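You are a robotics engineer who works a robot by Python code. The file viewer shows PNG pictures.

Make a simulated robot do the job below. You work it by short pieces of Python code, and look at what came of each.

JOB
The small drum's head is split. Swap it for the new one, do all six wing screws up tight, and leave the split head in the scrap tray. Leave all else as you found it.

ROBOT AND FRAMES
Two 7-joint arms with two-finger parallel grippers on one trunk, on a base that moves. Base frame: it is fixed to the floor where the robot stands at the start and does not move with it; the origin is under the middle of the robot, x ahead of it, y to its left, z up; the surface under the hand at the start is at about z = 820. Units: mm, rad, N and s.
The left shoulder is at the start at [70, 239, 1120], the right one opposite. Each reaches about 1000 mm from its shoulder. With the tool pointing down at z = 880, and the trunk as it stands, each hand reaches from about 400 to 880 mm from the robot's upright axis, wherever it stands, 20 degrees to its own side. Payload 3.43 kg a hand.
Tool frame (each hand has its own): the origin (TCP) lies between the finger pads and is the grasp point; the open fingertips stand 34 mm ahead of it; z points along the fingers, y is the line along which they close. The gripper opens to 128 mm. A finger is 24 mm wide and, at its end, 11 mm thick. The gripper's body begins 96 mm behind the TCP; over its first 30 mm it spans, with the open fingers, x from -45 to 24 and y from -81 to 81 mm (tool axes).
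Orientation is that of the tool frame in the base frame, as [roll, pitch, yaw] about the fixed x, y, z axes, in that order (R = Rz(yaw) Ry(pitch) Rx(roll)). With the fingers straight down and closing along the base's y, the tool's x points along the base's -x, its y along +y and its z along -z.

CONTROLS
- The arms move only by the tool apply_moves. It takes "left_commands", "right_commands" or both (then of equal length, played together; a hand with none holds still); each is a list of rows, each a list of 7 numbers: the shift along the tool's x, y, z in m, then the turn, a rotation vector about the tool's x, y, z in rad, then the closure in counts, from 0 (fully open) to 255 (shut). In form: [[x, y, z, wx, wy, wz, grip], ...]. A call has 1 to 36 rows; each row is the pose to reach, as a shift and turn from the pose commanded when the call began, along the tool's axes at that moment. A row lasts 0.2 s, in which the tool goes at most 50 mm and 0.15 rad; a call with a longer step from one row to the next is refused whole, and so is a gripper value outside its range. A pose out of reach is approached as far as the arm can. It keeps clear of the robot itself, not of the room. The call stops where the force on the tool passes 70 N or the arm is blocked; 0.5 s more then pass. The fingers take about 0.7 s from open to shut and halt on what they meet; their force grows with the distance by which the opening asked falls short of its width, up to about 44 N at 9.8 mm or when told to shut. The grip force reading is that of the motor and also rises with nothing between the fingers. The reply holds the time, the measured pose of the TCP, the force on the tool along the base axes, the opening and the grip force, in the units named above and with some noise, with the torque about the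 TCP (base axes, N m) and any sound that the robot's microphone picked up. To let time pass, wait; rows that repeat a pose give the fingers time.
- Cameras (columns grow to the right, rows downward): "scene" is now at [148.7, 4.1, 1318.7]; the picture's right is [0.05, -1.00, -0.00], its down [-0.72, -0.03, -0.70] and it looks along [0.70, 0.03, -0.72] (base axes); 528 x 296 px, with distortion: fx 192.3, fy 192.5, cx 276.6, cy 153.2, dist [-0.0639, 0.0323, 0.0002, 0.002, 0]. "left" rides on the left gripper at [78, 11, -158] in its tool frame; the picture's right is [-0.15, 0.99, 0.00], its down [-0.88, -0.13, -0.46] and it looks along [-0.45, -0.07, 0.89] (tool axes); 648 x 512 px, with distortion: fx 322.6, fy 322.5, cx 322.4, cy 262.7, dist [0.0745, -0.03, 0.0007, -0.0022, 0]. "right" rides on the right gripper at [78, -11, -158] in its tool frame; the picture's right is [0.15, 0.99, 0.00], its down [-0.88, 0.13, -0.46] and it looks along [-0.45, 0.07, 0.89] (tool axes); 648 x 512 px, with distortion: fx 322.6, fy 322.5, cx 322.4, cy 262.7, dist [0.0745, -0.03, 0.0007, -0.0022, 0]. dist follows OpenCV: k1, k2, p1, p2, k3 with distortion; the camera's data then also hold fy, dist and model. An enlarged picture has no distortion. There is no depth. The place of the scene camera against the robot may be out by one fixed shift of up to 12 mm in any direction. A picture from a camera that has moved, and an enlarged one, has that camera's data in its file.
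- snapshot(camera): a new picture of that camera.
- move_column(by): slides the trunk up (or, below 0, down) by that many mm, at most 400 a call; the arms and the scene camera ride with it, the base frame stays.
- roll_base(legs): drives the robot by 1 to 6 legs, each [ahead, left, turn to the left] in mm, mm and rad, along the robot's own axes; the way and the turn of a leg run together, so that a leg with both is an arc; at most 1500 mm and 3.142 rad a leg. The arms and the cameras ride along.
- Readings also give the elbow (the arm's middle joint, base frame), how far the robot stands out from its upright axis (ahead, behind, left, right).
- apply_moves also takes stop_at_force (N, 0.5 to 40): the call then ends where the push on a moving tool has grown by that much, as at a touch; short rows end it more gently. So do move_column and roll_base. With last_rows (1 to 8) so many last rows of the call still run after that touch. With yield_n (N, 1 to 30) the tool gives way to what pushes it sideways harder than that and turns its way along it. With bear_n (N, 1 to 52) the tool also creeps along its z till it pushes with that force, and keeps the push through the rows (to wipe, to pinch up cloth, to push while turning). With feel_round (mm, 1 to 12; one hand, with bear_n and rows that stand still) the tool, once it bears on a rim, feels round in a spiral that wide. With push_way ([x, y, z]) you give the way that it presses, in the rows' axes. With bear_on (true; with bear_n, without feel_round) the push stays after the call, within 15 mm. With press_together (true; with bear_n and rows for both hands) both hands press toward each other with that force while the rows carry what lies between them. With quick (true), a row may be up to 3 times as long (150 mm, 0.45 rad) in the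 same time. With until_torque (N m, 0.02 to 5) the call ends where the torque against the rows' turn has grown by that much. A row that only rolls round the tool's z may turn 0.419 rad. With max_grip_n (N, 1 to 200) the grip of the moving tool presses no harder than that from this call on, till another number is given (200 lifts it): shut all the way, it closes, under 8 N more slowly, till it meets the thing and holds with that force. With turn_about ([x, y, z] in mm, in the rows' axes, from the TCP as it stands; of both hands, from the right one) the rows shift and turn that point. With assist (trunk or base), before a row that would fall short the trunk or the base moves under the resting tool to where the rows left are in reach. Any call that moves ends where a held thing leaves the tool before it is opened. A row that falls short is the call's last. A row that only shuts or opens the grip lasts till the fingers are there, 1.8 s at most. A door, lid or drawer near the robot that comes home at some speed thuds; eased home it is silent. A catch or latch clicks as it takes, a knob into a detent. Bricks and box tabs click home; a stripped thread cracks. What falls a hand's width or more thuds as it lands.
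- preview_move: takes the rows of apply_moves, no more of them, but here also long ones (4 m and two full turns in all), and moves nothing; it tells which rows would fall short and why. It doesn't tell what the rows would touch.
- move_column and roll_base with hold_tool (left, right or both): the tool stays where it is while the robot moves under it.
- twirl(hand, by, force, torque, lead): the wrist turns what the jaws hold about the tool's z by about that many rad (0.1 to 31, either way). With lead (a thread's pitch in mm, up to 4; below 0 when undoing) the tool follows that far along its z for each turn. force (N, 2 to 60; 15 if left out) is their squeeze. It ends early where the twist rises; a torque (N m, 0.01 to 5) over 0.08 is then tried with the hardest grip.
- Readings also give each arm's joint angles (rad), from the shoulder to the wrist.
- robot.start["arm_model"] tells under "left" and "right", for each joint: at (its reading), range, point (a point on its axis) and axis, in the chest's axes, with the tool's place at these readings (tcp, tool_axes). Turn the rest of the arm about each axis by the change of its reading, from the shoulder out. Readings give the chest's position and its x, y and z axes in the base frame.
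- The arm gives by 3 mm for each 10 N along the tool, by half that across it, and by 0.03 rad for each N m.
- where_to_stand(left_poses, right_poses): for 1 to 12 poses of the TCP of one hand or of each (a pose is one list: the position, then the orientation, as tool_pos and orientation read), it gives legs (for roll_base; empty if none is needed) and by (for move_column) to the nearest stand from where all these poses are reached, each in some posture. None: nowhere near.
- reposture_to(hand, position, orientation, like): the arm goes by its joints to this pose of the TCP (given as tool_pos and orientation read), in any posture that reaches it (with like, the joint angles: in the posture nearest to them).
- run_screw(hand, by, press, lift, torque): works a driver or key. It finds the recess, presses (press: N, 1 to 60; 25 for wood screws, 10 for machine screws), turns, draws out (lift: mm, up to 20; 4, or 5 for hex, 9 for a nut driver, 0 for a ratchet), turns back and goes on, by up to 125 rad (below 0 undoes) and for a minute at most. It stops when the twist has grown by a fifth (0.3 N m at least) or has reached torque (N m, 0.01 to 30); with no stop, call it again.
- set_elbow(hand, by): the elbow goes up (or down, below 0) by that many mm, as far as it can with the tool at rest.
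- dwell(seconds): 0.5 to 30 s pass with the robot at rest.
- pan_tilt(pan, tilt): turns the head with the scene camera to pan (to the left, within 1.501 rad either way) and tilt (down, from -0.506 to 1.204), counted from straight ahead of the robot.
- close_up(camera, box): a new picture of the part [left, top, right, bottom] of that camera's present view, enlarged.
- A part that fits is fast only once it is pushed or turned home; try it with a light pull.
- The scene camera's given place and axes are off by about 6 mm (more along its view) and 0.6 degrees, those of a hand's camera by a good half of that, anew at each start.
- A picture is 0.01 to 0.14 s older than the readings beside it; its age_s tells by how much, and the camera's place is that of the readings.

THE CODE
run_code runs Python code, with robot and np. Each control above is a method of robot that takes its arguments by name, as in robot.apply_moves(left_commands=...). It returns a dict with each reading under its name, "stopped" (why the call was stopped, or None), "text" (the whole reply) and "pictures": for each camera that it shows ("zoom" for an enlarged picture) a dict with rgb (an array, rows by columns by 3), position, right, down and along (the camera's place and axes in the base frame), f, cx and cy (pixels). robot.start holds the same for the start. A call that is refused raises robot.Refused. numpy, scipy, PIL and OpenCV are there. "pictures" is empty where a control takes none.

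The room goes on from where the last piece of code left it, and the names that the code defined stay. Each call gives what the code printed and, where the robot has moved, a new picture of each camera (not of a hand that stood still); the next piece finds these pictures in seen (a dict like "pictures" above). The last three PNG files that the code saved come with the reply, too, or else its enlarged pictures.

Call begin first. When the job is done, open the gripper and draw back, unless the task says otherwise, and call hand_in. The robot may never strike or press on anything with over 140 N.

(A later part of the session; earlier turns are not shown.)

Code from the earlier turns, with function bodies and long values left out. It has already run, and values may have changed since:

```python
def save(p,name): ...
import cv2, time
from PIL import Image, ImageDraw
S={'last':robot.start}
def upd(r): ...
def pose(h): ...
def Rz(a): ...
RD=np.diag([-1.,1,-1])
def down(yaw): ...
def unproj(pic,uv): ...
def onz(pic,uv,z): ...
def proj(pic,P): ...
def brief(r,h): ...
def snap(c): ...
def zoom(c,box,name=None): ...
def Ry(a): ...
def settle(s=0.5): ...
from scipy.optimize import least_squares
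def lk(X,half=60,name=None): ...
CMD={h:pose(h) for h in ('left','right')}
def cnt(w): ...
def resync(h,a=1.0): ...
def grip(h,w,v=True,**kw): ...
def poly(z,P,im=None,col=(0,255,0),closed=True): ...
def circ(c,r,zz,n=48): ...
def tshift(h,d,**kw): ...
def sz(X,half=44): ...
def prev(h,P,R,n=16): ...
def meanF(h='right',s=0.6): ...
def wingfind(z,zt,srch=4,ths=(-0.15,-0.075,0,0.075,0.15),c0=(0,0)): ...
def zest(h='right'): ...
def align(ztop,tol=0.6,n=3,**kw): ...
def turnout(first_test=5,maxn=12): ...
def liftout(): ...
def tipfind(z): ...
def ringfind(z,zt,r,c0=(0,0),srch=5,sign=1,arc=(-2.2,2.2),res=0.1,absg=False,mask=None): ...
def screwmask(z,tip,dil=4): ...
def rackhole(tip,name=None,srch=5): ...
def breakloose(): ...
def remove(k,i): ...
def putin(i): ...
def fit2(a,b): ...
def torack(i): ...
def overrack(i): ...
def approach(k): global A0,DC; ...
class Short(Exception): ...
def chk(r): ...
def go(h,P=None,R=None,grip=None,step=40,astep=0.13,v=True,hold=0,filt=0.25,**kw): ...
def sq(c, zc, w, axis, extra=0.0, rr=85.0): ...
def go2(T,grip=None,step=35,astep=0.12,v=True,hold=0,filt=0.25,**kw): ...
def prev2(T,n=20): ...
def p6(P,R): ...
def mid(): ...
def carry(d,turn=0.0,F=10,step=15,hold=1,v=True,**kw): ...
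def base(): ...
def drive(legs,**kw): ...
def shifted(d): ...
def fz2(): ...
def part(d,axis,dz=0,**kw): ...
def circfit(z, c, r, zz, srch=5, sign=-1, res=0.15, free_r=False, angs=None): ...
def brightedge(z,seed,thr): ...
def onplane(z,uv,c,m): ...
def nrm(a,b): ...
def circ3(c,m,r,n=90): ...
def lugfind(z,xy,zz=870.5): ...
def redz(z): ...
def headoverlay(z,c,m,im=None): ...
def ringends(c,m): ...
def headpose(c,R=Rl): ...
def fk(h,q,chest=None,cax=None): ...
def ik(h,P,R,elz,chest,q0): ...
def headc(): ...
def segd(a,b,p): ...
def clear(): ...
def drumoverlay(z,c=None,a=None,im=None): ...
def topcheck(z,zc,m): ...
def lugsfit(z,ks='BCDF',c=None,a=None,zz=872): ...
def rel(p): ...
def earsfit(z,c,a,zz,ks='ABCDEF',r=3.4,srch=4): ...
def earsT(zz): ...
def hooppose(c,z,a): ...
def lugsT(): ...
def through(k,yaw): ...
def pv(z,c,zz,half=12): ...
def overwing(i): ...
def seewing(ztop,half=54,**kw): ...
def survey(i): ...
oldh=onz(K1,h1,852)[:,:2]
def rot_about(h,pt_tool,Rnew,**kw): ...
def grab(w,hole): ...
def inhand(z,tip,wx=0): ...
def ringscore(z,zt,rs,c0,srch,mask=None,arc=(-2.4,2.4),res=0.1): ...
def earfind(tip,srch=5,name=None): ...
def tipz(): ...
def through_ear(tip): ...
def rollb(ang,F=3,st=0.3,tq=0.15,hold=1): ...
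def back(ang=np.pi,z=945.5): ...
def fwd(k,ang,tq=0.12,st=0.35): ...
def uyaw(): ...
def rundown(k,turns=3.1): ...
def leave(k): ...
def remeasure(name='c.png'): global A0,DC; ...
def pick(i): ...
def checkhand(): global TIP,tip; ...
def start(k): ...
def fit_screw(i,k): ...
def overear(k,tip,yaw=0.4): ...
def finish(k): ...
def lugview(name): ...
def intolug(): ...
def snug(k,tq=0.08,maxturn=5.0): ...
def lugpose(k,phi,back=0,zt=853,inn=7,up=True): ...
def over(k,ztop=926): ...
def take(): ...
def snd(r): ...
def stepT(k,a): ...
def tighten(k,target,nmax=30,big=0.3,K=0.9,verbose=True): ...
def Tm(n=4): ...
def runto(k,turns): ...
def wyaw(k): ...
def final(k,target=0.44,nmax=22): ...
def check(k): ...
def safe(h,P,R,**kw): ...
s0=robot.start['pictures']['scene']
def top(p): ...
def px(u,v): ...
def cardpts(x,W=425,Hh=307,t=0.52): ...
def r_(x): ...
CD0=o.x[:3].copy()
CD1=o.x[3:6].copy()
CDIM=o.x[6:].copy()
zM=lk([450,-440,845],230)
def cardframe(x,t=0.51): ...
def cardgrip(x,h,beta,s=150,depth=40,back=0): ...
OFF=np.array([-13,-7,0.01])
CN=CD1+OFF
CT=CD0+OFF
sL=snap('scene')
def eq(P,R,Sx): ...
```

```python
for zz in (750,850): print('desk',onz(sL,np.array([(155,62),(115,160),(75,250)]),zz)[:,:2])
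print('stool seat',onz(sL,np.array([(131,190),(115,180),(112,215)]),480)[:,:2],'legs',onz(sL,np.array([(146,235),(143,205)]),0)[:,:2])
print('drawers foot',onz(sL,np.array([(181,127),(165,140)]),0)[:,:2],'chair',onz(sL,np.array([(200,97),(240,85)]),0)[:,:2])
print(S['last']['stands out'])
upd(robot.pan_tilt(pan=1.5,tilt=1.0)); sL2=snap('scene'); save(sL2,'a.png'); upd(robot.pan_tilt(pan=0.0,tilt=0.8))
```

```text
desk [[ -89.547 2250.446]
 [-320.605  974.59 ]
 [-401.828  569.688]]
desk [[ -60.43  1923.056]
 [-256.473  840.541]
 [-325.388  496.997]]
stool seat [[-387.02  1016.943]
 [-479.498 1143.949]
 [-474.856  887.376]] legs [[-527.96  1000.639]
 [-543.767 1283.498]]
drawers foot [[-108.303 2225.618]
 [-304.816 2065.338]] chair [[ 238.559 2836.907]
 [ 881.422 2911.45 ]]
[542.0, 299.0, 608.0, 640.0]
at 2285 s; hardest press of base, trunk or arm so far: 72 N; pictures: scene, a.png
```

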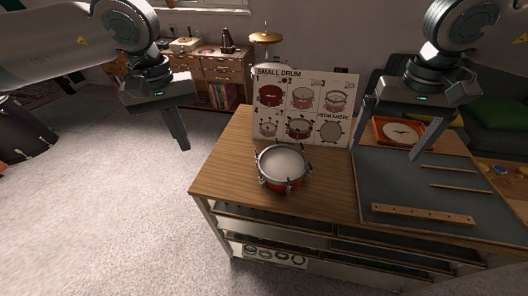

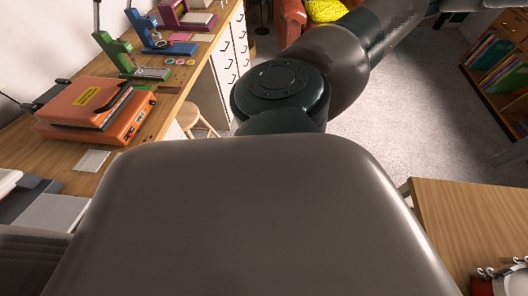

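```python
drive([[95.,450.,0.],[95.,55.,0.]])
drive([[0.,0.,-0.6]])
print(S['last']['text'][-420:])
```

```text
left stop: None t 2288.8 pos [682.9, 733.2, 1100.8] ori [3.14, 0.001, -2.739] F [0.0, -0.2, 0.0] T [-0.02, -0.01, 0.0] w 0.2 gf 0.0
right stop: None t 2288.8 pos [655.6, 253.2, 1111.3] ori [3.14, 0.004, 2.947] F [0.8, 0.4, 0.0] T [0.01, -0.01, 0.01] w 127.8 gf 0.0
base [190.6   508.5     0.004] n,t 93.81083707111317 534.8832927359174
left stop: None t 2291.1 pos [724.4, 410.3, 1099.8] ori [3.139, -0.001, 2.931] F [0.0, -0.2, -0.5] T [-0.02, -0.02, 0.02] w 0.2 gf 0.1
right stop: None t 2291.1 pos [424.7, 33.0, 1110.5] ori [3.139, 0.003, 2.335] F [0.3, 0.3, -0.3] T [-0.04, -0.02, 0.03] w 127.8 gf 0.1
base [189.8   508.7    -0.606] n,t 92.98769876390338 534.932722759221
1, -1.285, 1.812, -1.623]
right_elbow: [153.8, -153.0, 1261.7]
trunk travel left (down, up): [-691.0, 249.0]
robot x, y, heading: [189.8, 508.7, -0.606]
stands out: [542.0, 299.0, 609.0, 639.0]
chest position: [195.0, 505.9, 1211.5]
chest axes: [[0.8207, -0.5713, -0.0038], [0.5713, 0.8207, -0.0003], [0.0033, -0.0019, 1.0]]
head pan, tilt: [0.002, 0.801]
hardest press of base, trunk or arm so far: 72 N
stops so far: 1
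at 2291 s; hardest press of base, trunk or arm so far: 72 N; pictures: scene, right, left
```

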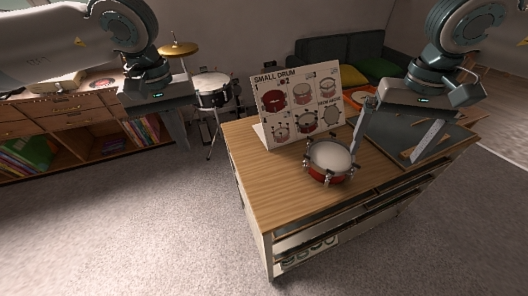

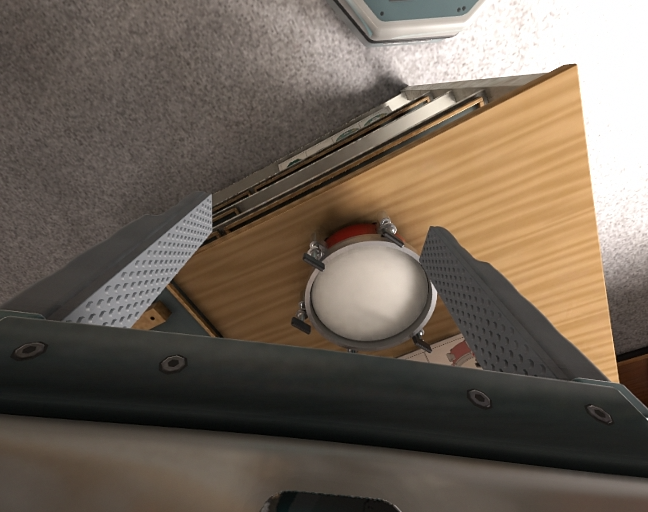

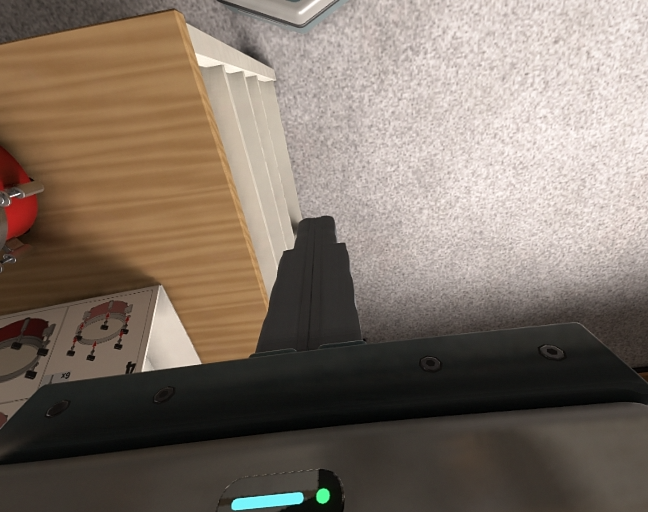

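```python
BETA=0.35
P_,R_=cardgrip(CN,'left',BETA,back=140); print(P_)
ok=safe('left',[800,330,1070],down(1.0)@Ry(0.5),grip=cnt(70)) and safe('left',P_,R_)
settle(); print(S['last']['left_joint angles'],S['last']['left_elbow'])
pl=snap('left'); q=cardpts(CN,*CDIM); im=pl['rgb'].copy()
for a,b in (('BL','TL'),('BL','BR'),('TL','TR'),('BR','TR')):
    cv2.polylines(im,[np.round(proj(pl,np.array([q[a]*(1-t)+q[b]*t for t in np.linspace(0,1,19)]))).astype(np.int32)],False,(0,255,0),1)
Image.fromarray(im).save('a.png')
```

```text
[911.633 228.791 993.013]
left stop: None t 2294.2 pos [799.0, 330.7, 1069.3] ori [3.141, -0.496, -2.148] F [0.6, -0.3, -0.3] T [0.01, 0.03, 0.02] w 69.6 gf 0.0
left stop: None t 2296.4 pos [910.7, 227.3, 992.2] ori [2.118, -0.96, -0.777] F [0.4, 0.2, 0.1] T [0.03, 0.0, -0.03] w 69.6 gf 0.1
[1.07, 0.768, -1.079, 1.319, -0.803, 0.869, -0.728] [785.6, 724.7, 1067.5]
at 2297 s; hardest press of base, trunk or arm so far: 72 N; pictures: scene, left, a.png
```

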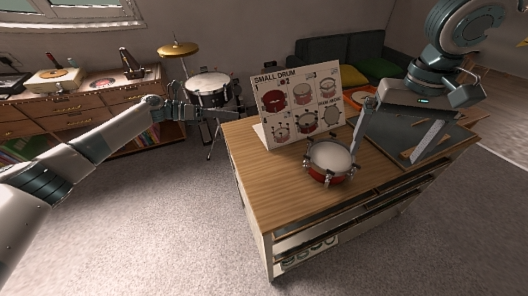

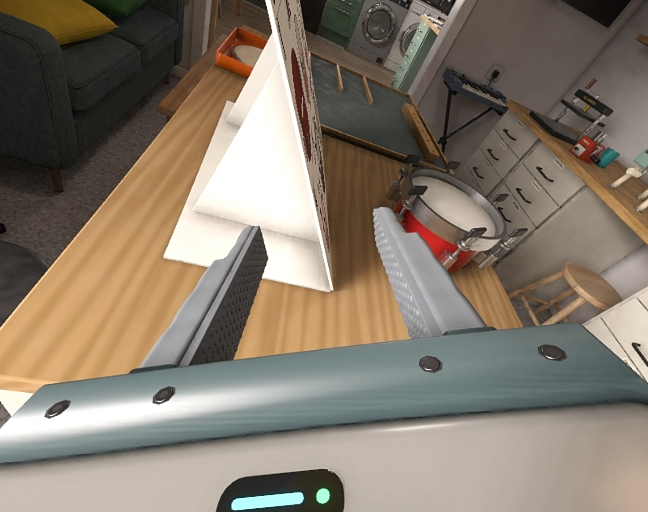

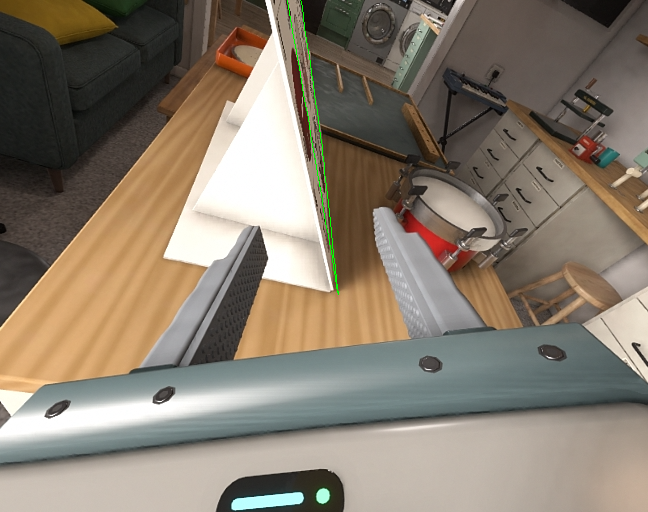

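```python
bl=onz(pl,np.array([(332,290),(164,258)]),822); print(bl,q['BL'])
c,l,up=cardframe(CN); nrm_=np.cross(l,up)
# edge points: rays cut with the plane of the card's left side
for uv in ((331,288),(314,200),(298,120),(281,45)):
    D=unproj(pl,np.array([uv]))[0]; p0=np.array(pl['position']); t=((bl[0]-p0)@l)/(D@l); X=p0+t*D; print(uv,'along',round((X-c)@up,1),'behind',round((X-c)@nrm_,1))
d=bl[0,:2]-q['BL'][:2]; CN2=CN+[*d,0]; CT2=CT+[*d,0]; print(d)
P_,R_=cardgrip(CN2,'left',BETA,back=60); safe('left',P_,R_); settle()
save(snap('left'),'a.png')
```

```text
[[807.402 110.678 822.   ]
 [998.113  87.375 822.   ]] [800.54  116.616 822.   ]
(331, 288) along 7.9 behind 7.4
(314, 200) along 142.7 behind 7.3
(298, 120) along 217.2 behind 7.6
(281, 45) along 265.2 behind 9.1
[ 6.862 -5.939]
left stop: None t 2298.2 pos [893.7, 148.2, 968.9] ori [2.121, -0.961, -0.778] F [0.5, -0.8, -0.2] T [0.0, -0.03, 0.0] w 69.6 gf 0.0
at 2299 s; hardest press of base, trunk or arm so far: 72 N; pictures: scene, left, a.png
```

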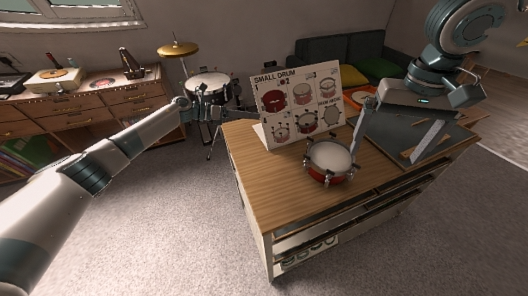

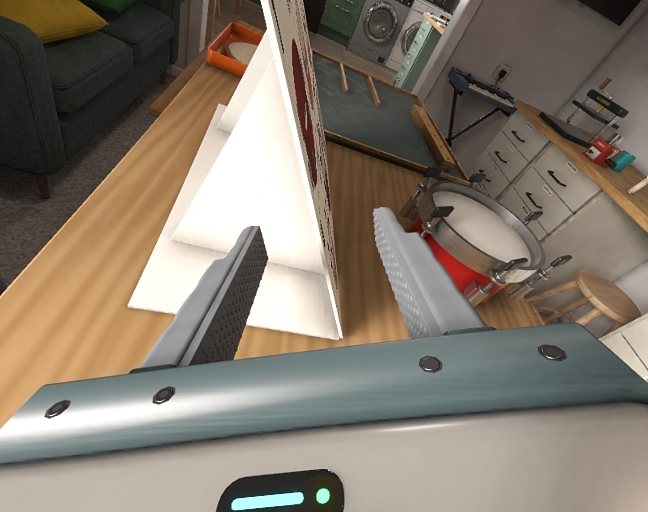

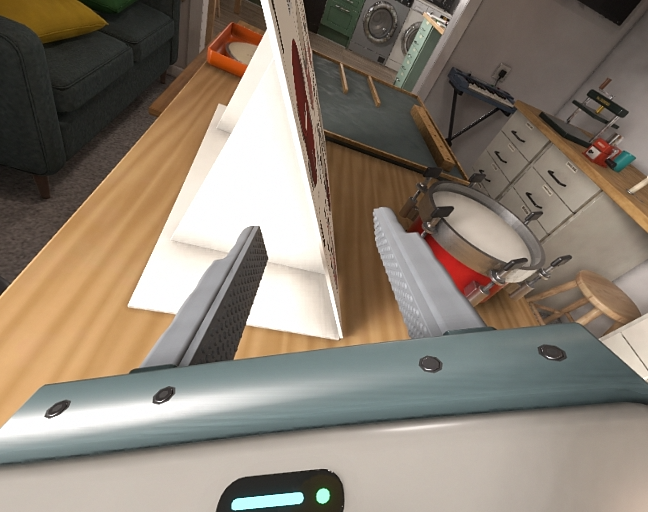

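```python
P_,R_=cardgrip(CN2,'left',BETA,depth=55); r=go('left',P_,R_,step=8,stop_at_force=3,filt=0)
assert not r['stopped']
grip('left',24); settle(); save(snap('left'),'a.png')
grip('left',10); print(meanF('left'))
grip('left',0,max_grip_n=35); print(meanF('left',0.8))
```

```text
left stop: None t 2302.4 pos [873.7, 80.9, 947.3] ori [2.121, -0.962, -0.776] F [-0.5, -0.3, 0.4] T [-0.01, -0.02, 0.02] w 69.6 gf 0.1
left stop: None t 2304.2 pos [873.5, 80.6, 947.7] ori [2.121, -0.957, -0.779] F [-0.1, 0.5, 0.0] T [0.01, 0.02, -0.02] w 23.5 gf 0.0
left stop: None t 2305.4 pos [874.1, 80.4, 946.9] ori [2.126, -0.958, -0.783] F [0.2, 0.2, -0.2] T [0.02, 0.03, 0.0] w 9.3 gf 0.1
(array([ 0.4,  0.5, -1.3]), array([-0.01, -0.04,  0.01]))
left stop: None t 2306.7 pos [874.2, 80.4, 947.1] ori [2.106, -0.955, -0.762] F [-0.3, 0.0, 1.6] T [-0.25, 0.31, -0.08] w 2.9 gf 43.7
(array([1.6, 0.4, 1.8]), array([-0.66,  0.4 ,  0.  ]))
at 2308 s; hardest press of base, trunk or arm so far: 72 N; pictures: scene, left, a.png
```

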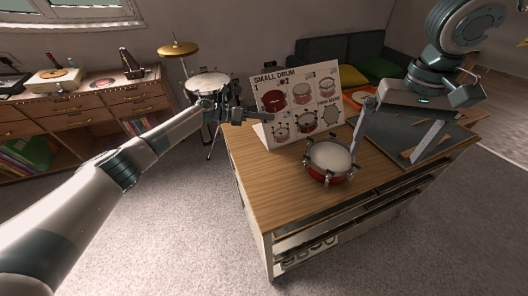

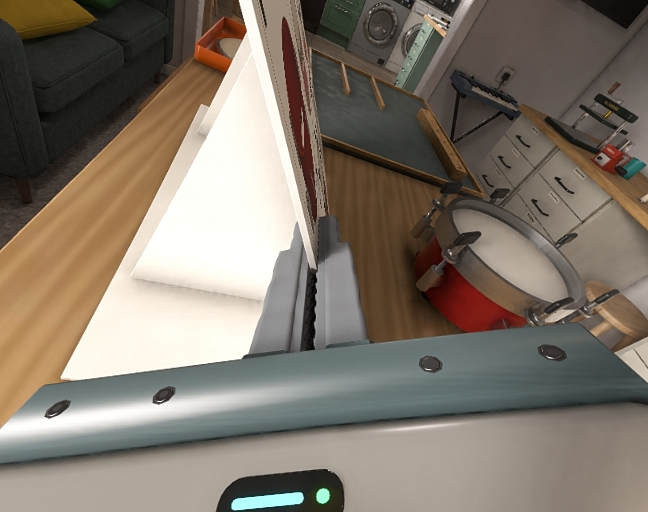

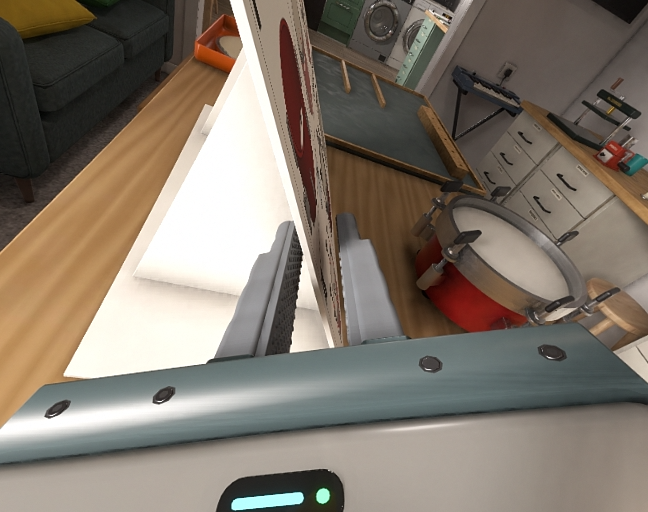

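```python
def cardmeas(p,C,x0):
    def r_(x):
        q=cardpts(x,*CDIM); return np.concatenate([proj(p,q[k])[0]-C[k] for k in C])
    o=least_squares(r_,x0); return o.x,np.round(o.fun,1)
def cardov(name,xs):
    zz=zoom('scene',[235,50,375,160]) if False else sz([800,-60,940],75)
    im=zz['rgb'].copy()
    for x,col in zip(xs,((0,255,0),(255,0,0))):
        q=cardpts(x,*CDIM); cv2.polylines(im,[np.round(proj(zz,np.array([q[k] for k in('BL','TL','TR','BR')]))).astype(np.int32)],True,col,1)
    Image.fromarray(cv2.resize(im,None,fx=2,fy=2,interpolation=cv2.INTER_CUBIC)).save(name); return zz
zA=cardov('a.png',[CD0,CD1])
PG0,RG0=cardgrip(CN2,'left',BETA,depth=55); PC0,RC0=CMD['left']
def cardto(x,**kw):
    P_,R_=cardgrip(x,'left',BETA,depth=55); M=R_@RG0.T
    return go('left',P_+M@(PC0-PG0),M@RC0,step=2.5,astep=0.01,filt=0,**kw)
cardto(0.5*(CN2+CT2),stop_at_force=20); print(meanF('left',0.8))
zB=cardov('b.png',[CD0,CD1])
```

```text
left stop: None t 2309.7 pos [855.1, 93.9, 947.5] ori [2.127, -0.952, -0.812] F [1.7, -1.6, 1.4] T [-0.41, 0.3, 0.23] w 2.9 gf 43.0
(array([ 0.9, -1.3,  2.7]), array([0.43, 0.17, 0.1 ]))
at 2311 s; hardest press of base, trunk or arm so far: 72 N; pictures: scene, left, a.png, b.png
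```

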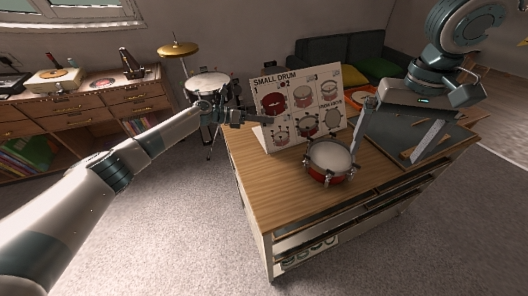

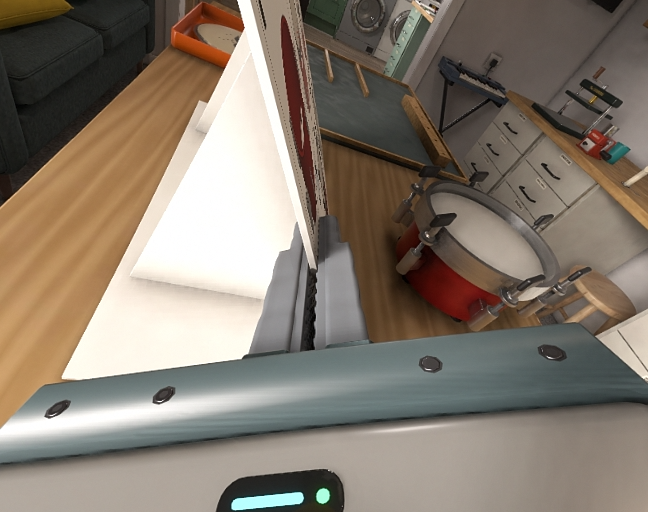

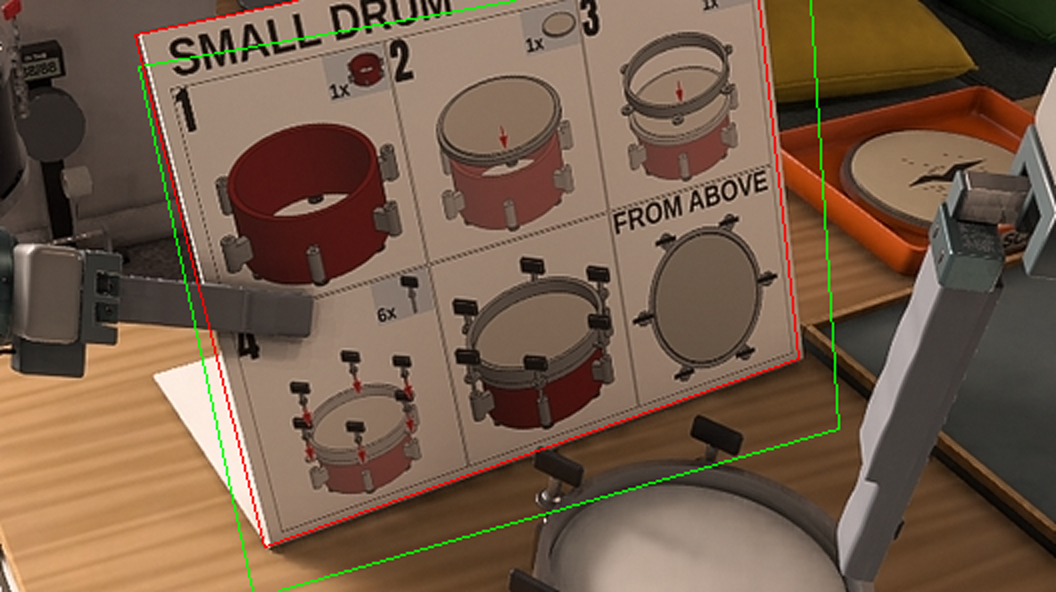

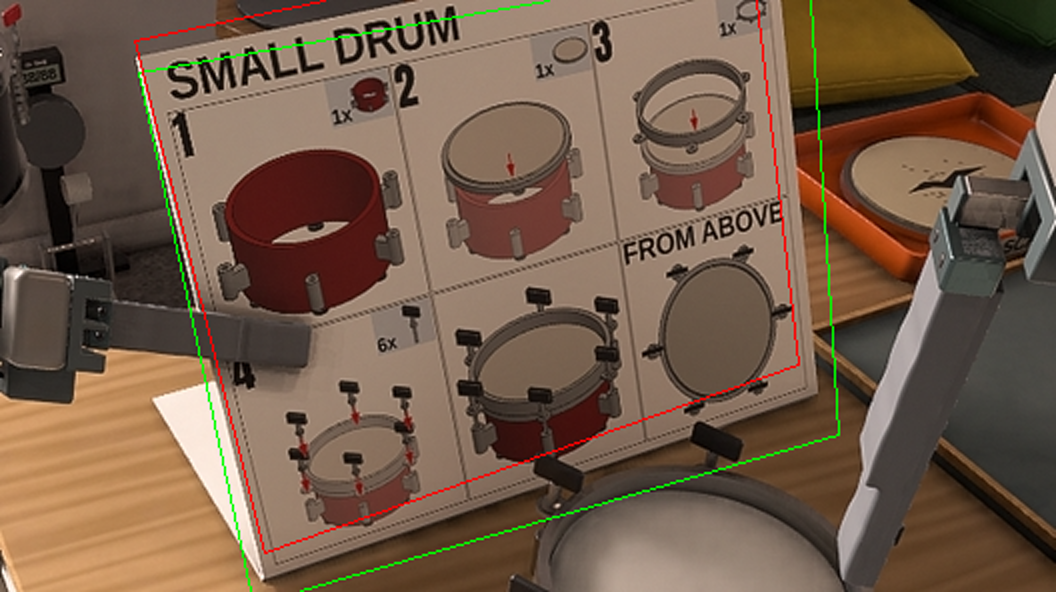

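```python
cardto(CT2,stop_at_force=20); print(meanF('left',0.8))
zB=cardov('b.png',[CD0])
```

```text
left stop: None t 2312.7 pos [836.5, 105.4, 947.2] ori [2.127, -0.948, -0.863] F [0.9, -1.6, 2.5] T [0.52, 0.11, 0.06] w 2.9 gf 44.9
(array([ 1.1, -1.5,  2. ]), array([0.52, 0.21, 0.09]))
at 2314 s; hardest press of base, trunk or arm so far: 72 N; pictures: scene, left, b.png
```

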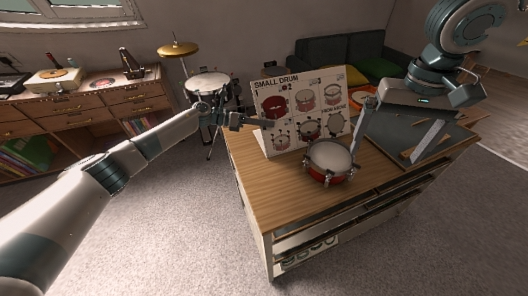

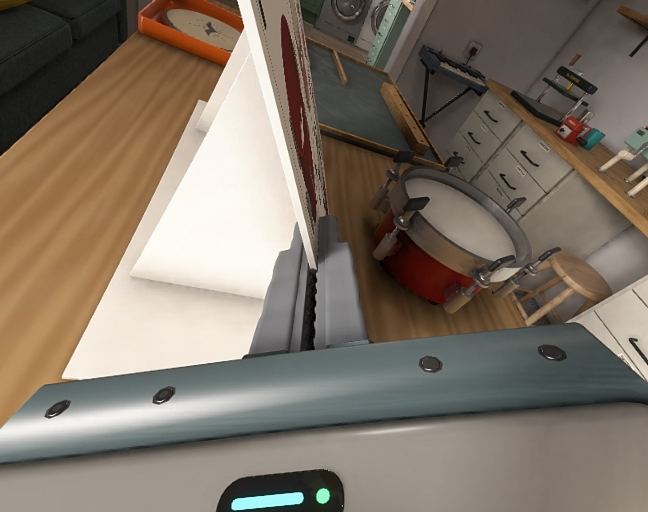

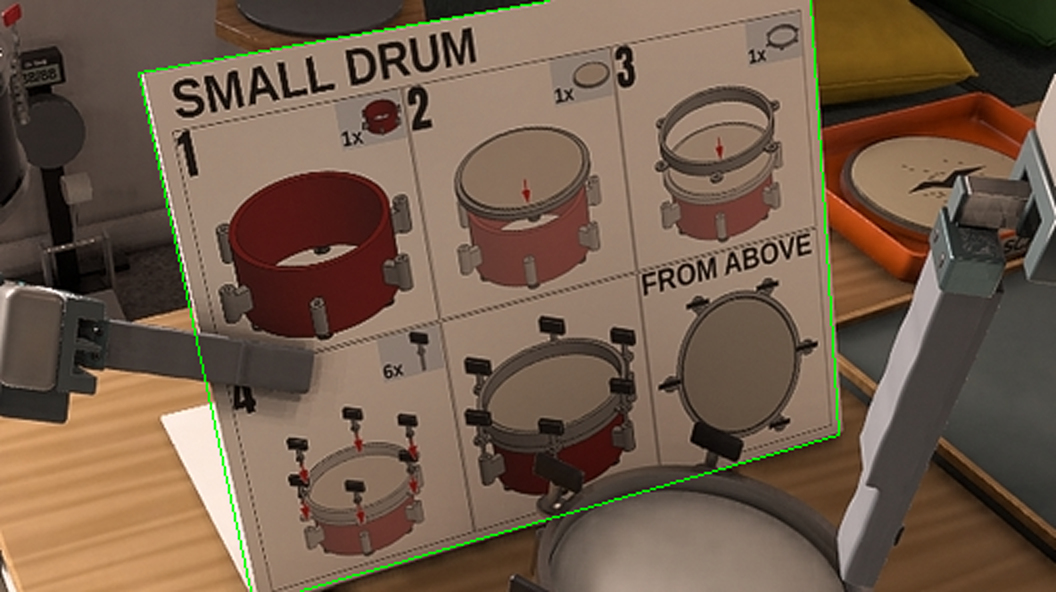

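```python
grip('left',10); grip('left',50); print(meanF('left'))
tshift('left',[0,0,-60],step=10); tshift('left',[0,0,-100],step=25)
ok=safe('left',[790,340,1080],down(1.0)@Ry(0.5),grip=0) and safe('left',[724,410,1110],down(-0.2))
settle(); zB=cardov('b.png',[CD0]); print(ok,S['last']['stands out'])
```

```text
left stop: None t 2314.4 pos [835.4, 105.3, 946.2] ori [2.12, -0.956, -0.863] F [0.7, -0.1, -0.3] T [-0.02, -0.02, -0.01] w 9.4 gf 0.1
left stop: None t 2315.1 pos [835.4, 104.9, 946.0] ori [2.12, -0.956, -0.861] F [0.2, 0.1, -0.6] T [0.03, 0.0, -0.02] w 49.9 gf 0.0
(array([ 0.2,  0. , -0.3]), array([-0.02,  0.02, -0.03]))
left stop: None t 2317.4 pos [861.3, 159.1, 963.5] ori [2.12, -0.956, -0.861] F [-0.2, 0.3, -0.5] T [-0.02, 0.02, -0.04] w 49.9 gf 0.0
left stop: None t 2318.9 pos [895.7, 248.8, 994.1] ori [2.118, -0.958, -0.862] F [0.0, 0.5, 0.2] T [0.02, 0.02, -0.01] w 49.9 gf 0.1
left stop: None t 2321.8 pos [789.3, 338.4, 1080.5] ori [3.136, -0.496, -2.136] F [-0.9, -0.8, 0.2] T [-0.02, 0.01, 0.0] w 128.0 gf 0.0
left stop: None t 2324.4 pos [724.5, 409.3, 1109.3] ori [-3.139, 0.002, 2.939] F [-0.8, 0.3, -0.4] T [0.01, -0.01, 0.02] w 128.0 gf 0.0
True [541.0, 299.0, 608.0, 640.0]
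at 2325 s; hardest press of base, trunk or arm so far: 72 N; pictures: scene, left, b.png
```

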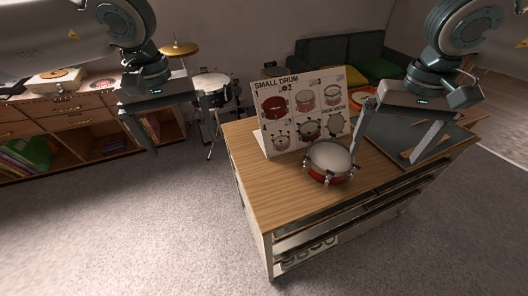

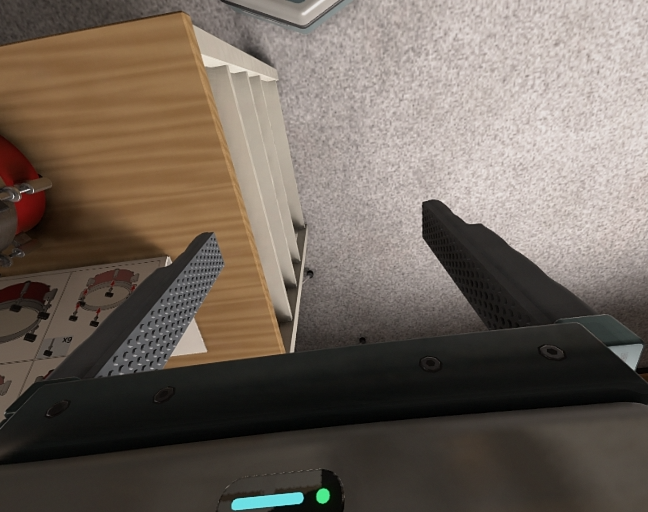

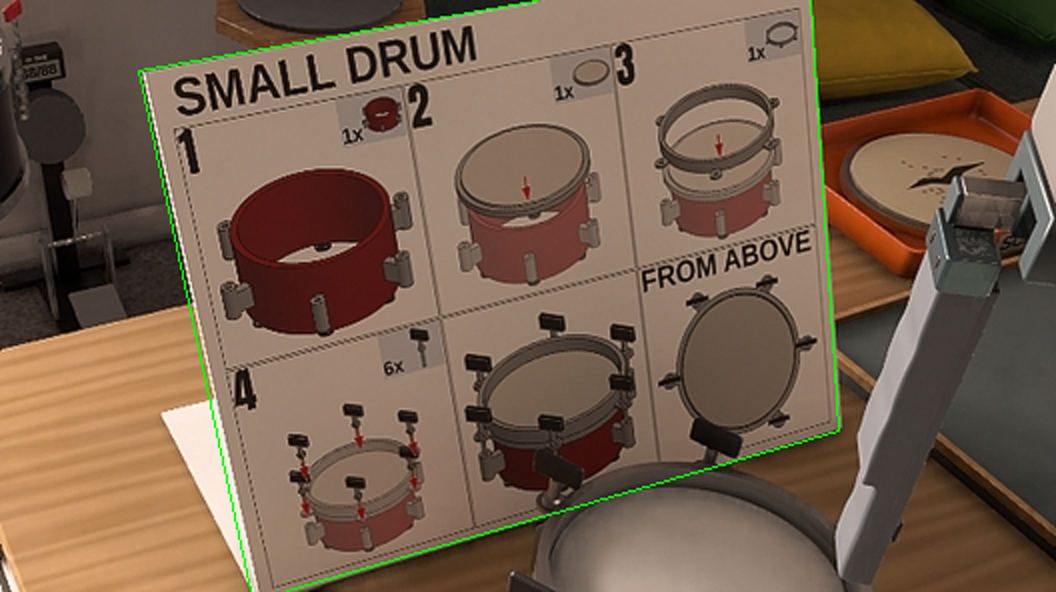

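```python
drive([[0.,0.,0.604]])
b=base(); drive([[-90.,-55.,0.],[float(0.6-b[0]+90),float(-1.3-b[1]+55),0.]])
b=base(); e=Rz(-b[2])[:2,:2]@(np.array([0.6,-1.3])-b[:2]); print(e,b)
if np.linalg.norm(e)>3 or abs(b[2]+0.002)>0.006: drive([[float(e[0]),float(e[1]),float(-0.002-b[2])]])
r=upd(robot.move_column(by=float(1118.3-S['last']['chest position'][2]))); resync('left'); resync('right'); brief(r,'left'); brief(r,'right')
upd(robot.pan_tilt(pan=0.047,tilt=0.796)); settle()
s1=snap('scene'); print(s0['position'],s1['position'],s0['along'],s1['along'])
Image.fromarray(np.vstack([cv2.resize(x['rgb'],None,fx=2.4,fy=2.4,interpolation=cv2.INTER_CUBIC) for x in (s0,s1)])).save('a.png')
Image.fromarray(np.vstack([top(s0),top(s1)])).save('b.png')
```

```text
left stop: None t 2327.1 pos [684.8, 730.3, 1111.4] ori [-3.139, 0.0, -2.735] F [-0.9, -0.3, 0.4] T [0.02, -0.02, 0.01] w 128.0 gf 0.0
right stop: None t 2327.1 pos [655.5, 252.1, 1110.5] ori [3.14, 0.001, 2.943] F [-0.4, -0.4, 0.0] T [0.03, 0.02, 0.05] w 127.8 gf 0.1
base [191.9  507.7    0.01] n,t 95.2358114237549 534.3360742289997
left stop: None t 2330.9 pos [492.0, 215.5, 1110.0] ori [-3.139, 0.0, -2.738] F [0.0, 0.4, 0.6] T [-0.01, 0.02, 0.01] w 128.0 gf 0.1
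right stop: None t 2330.9 pos [461.7, -264.9, 1111.1] ori [3.141, 0.002, 2.938] F [-1.0, 0.3, 0.8] T [-0.01, 0.01, 0.0] w 127.8 gf 0.1
base [-3.2   -9.9   -0.004] n,t -1.3243253200891327 -10.319697788529025
[3.766 8.615] [-3.2   -9.9   -0.004]
left stop: None t 2332.2 pos [494.6, 223.8, 1111.6] ori [-3.139, 0.0, -2.736] F [0.0, 0.7, -0.4] T [0.0, 0.03, -0.01] w 128.0 gf 0.0
right stop: None t 2332.2 pos [465.8, -256.1, 1110.3] ori [3.141, 0.002, 2.94] F [0.2, 0.2, 0.0] T [0.0, 0.01, -0.01] w 127.8 gf 0.1
base [ 3.9 -1.5 -0. ] n,t 4.109371177749964 -0.7570128951859865
left stop: None t 2334.0 pos [494.1, 222.5, 1015.1] ori [-3.139, 0.002, -2.736] F [0.1, 0.0, -0.4] T [0.03, 0.01, -0.02] w 128.0 gf 0.1
right stop: None t 2334.0 pos [464.8, -258.1, 1015.1] ori [3.139, 0.002, 2.94] F [-0.2, -1.1, -0.1] T [0.03, 0.0, 0.01] w 127.8 gf 0.1
[ 148.7    4.1 1318.7] [ 148.9    4.4 1315.3] [ 0.696  0.033 -0.717] [ 0.696  0.032 -0.718]
at 2336 s; hardest press of base, trunk or arm so far: 72 N; pictures: scene, right, left, a.png, b.png
```

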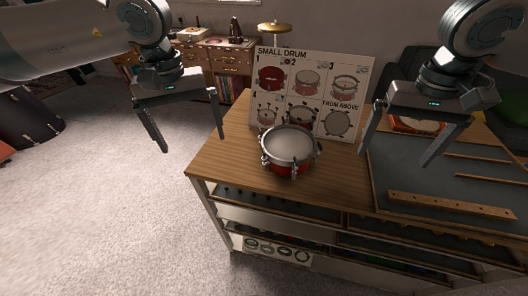

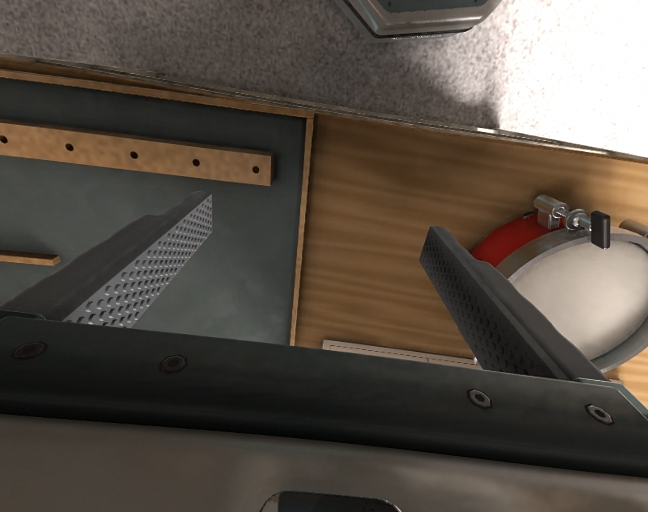

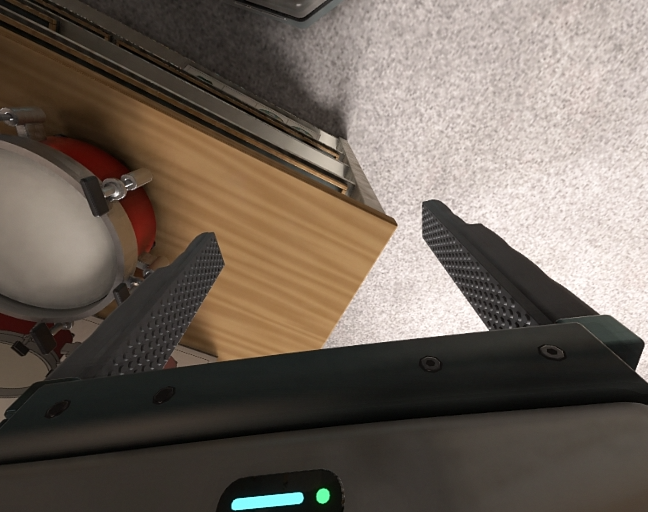

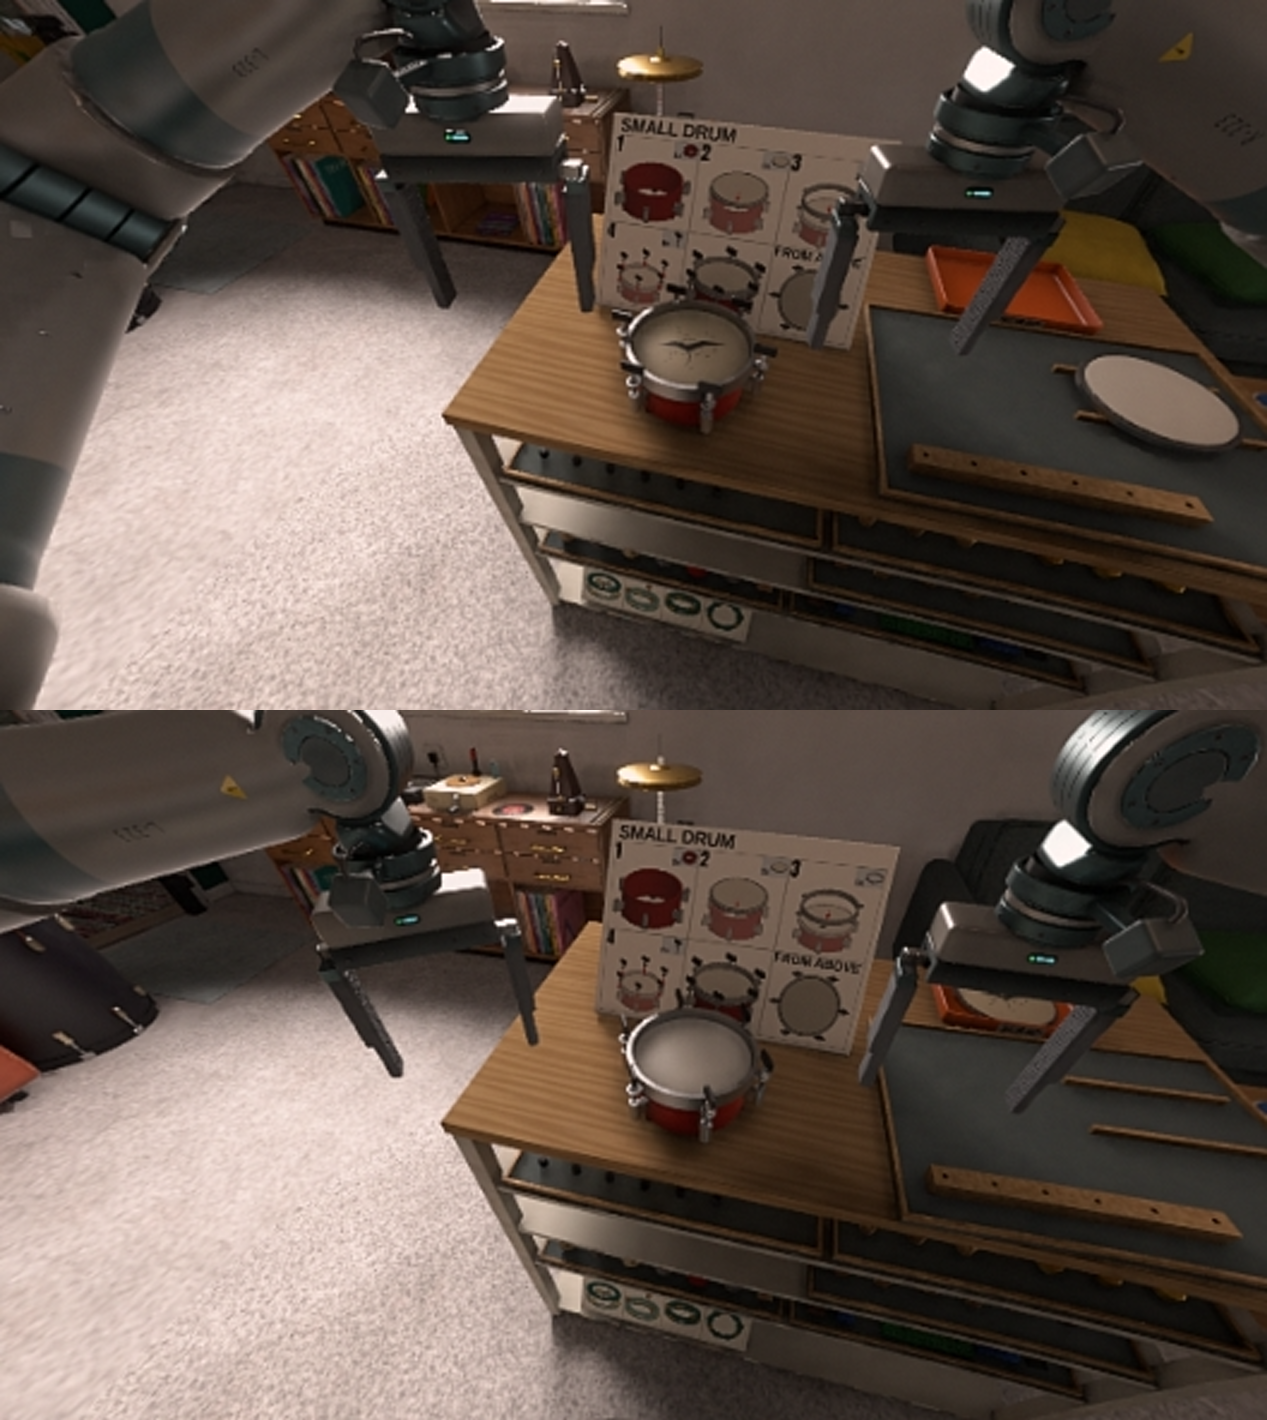

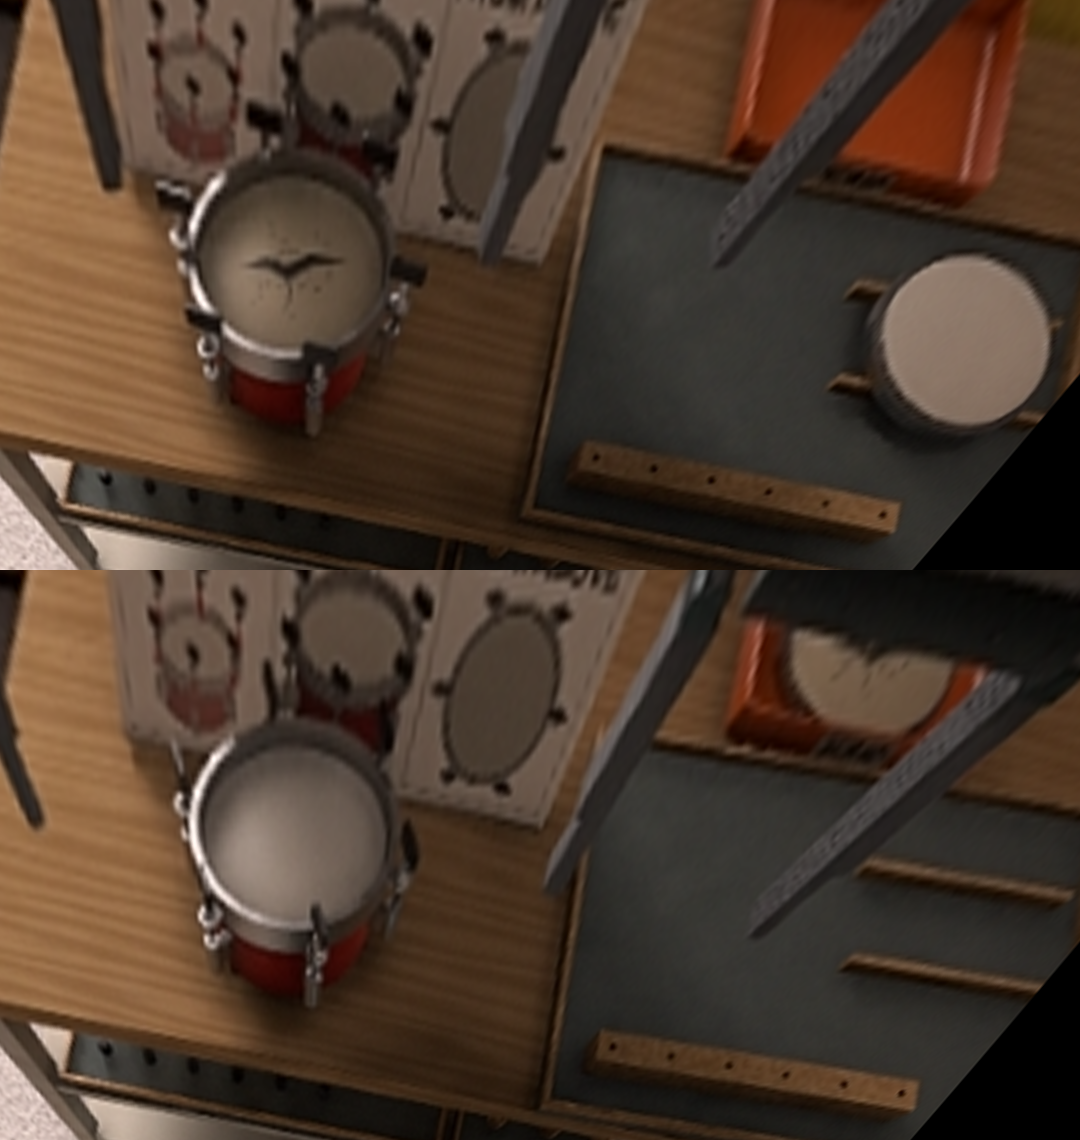

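```python
r=upd(robot.move_column(by=70.)); resync('left'); resync('right')
ok=safe('right',[585,-292.5,1000],down(-0.156),grip=cnt(36)) and safe('right',[585,-292.5,900],down(-0.156))
settle()
zr=lk([585,-292.5,830],70); im=zr['rgb'].copy()
u=np.array([np.cos(-0.156),np.sin(-0.156),0]); cv2.polylines(im,[np.round(proj(zr,np.array([np.array([585,-292.5,832])+u*t for t in (-40,0,40)]))).astype(np.int32)],False,(0,255,0),1)
Image.fromarray(im).save('a.png'); print(S['last']['right_elbow'])
```

```text
right stop: None t 2338.8 pos [583.5, -294.5, 1000.7] ori [-3.14, 0.0, 2.986] F [-1.1, 0.5, 0.0] T [0.01, -0.01, -0.01] w 35.9 gf 0.1
right stop: None t 2340.2 pos [582.3, -293.3, 900.1] ori [-3.14, 0.0, 2.986] F [-0.5, -0.6, -0.7] T [-0.04, 0.03, 0.02] w 35.9 gf 0.0
[361.1, -552.7, 1135.6]
at 2341 s; hardest press of base, trunk or arm so far: 72 N; pictures: scene, right, left, a.png
```

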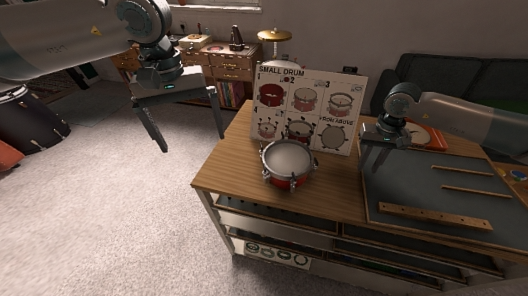

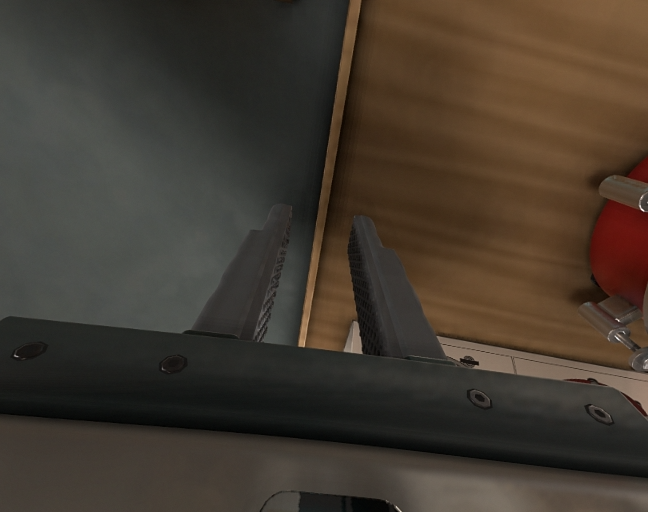

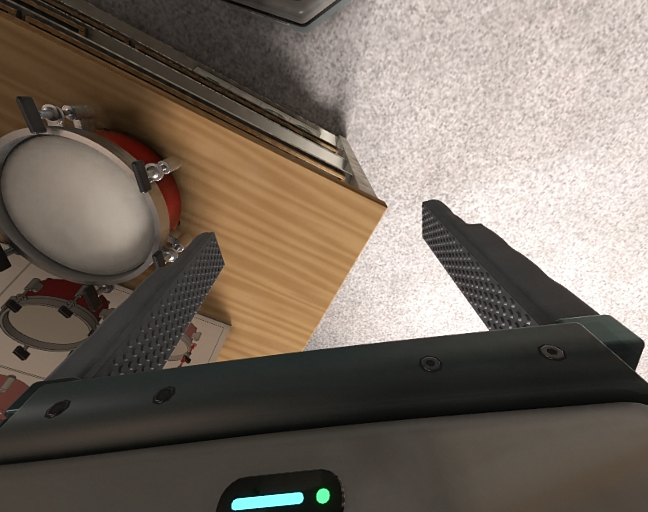

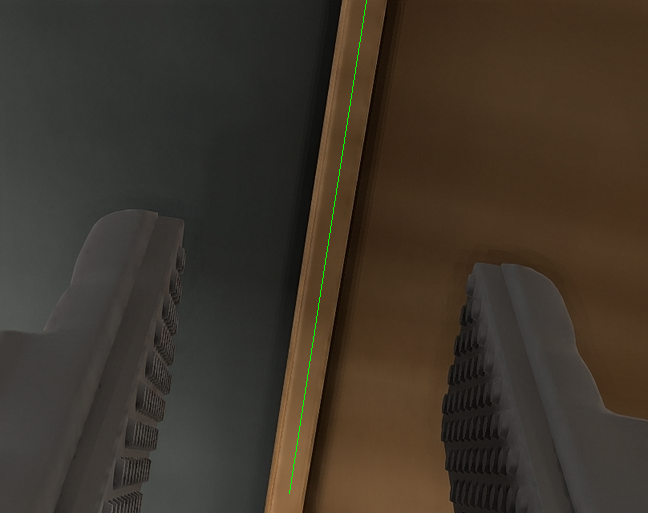

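```python
p,R=CMD['right']
go('right',[p[0],p[1],868],step=8,filt=0,stop_at_force=4)
r=go('right',[p[0],p[1],854],step=1.0,filt=0,stop_at_force=2.5)
zt0=pose('right')[0][2]; print(zt0)
go('right',[p[0],p[1],zt0+2.5],R,step=1.5,filt=0); print(meanF())
grip('right',0); print(meanF())
assert S['last']['right_grip_width']>2
p,R=CMD['right']
go('right',p+[19,11.5,0],Rz(-0.035)@R,step=2,astep=0.01,filt=0,stop_at_force=25); print(meanF())
grip('right',36); go('right',[*CMD['right'][0][:2],900],step=10,filt=0)
ok=safe('right',[590,-290,1020],down(-0.2)) and safe('right',[520,-440,1060],down(-0.2),grip=0)
settle(); zM=lk([450,-440,845],230); im=zM['rgb'].copy()
for h in oldh: im=poly(zM,circ(h,4,846),im)
Image.fromarray(im).save('b.png')
```

```text
right stop: None t 2342.5 pos [582.8, -292.7, 868.7] ori [-3.14, 0.002, 2.986] F [-0.6, 0.0, 0.1] T [-0.01, 0.0, 0.0] w 35.9 gf 0.1
right stop: stopped in row 10 (right hand): the force on the tool changed by as much as was asked; the commanded pose now lies on the row's line, as far along as the tool got t 2344.9 pos [584.1, -293.4, 862.1] ori [-3.14, 0.002, 2.986] F [-0.4, -0.1, 0.1] T [0.03, 0.02, 0.01] w 35.9 gf 0.0
862.1
right stop: None t 2345.6 pos [583.5, -291.2, 864.8] ori [-3.14, 0.002, 2.986] F [-0.3, -0.1, 0.2] T [-0.01, 0.02, -0.01] w 35.9 gf 0.1
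(array([-0.7, -0.1,  0.2]), array([ 0.  , -0.01,  0.  ]))
right stop: None t 2347.3 pos [583.6, -291.6, 864.9] ori [3.139, -0.001, 2.985] F [-1.4, -2.0, 0.6] T [-0.07, -0.24, -0.1] w 5.5 gf 44.5
(array([-2.4, -1.7,  0.4]), array([-0.06, -0.17, -0.11]))
right stop: None t 2350.6 pos [602.2, -279.7, 865.5] ori [-3.14, -0.001, 2.955] F [-2.5, -3.6, 1.1] T [-0.12, 0.2, 0.05] w 5.5 gf 43.6
(array([-2.1, -2.5,  1.6]), array([-0.1 ,  0.13, -0.03]))
right stop: None t 2352.8 pos [602.2, -279.8, 865.5] ori [-3.14, -0.003, 2.955] F [-0.2, 0.2, -0.3] T [-0.04, 0.0, 0.01] w 35.9 gf 0.1
right stop: None t 2354.2 pos [602.7, -279.4, 900.1] ori [-3.14, -0.003, 2.955] F [0.6, 0.4, -0.6] T [-0.02, -0.01, 0.01] w 35.9 gf 0.1
right stop: None t 2355.7 pos [589.6, -288.4, 1019.8] ori [3.141, -0.003, 2.945] F [-0.8, -0.5, -0.1] T [0.02, 0.0, -0.02] w 35.9 gf 0.0
right stop: None t 2357.5 pos [520.0, -439.1, 1059.0] ori [3.136, -0.003, 2.941] F [0.1, -0.3, 0.5] T [-0.01, -0.01, 0.01] w 127.5 gf 0.1
at 2358 s; hardest press of base, trunk or arm so far: 72 N; pictures: scene, right, b.png
```

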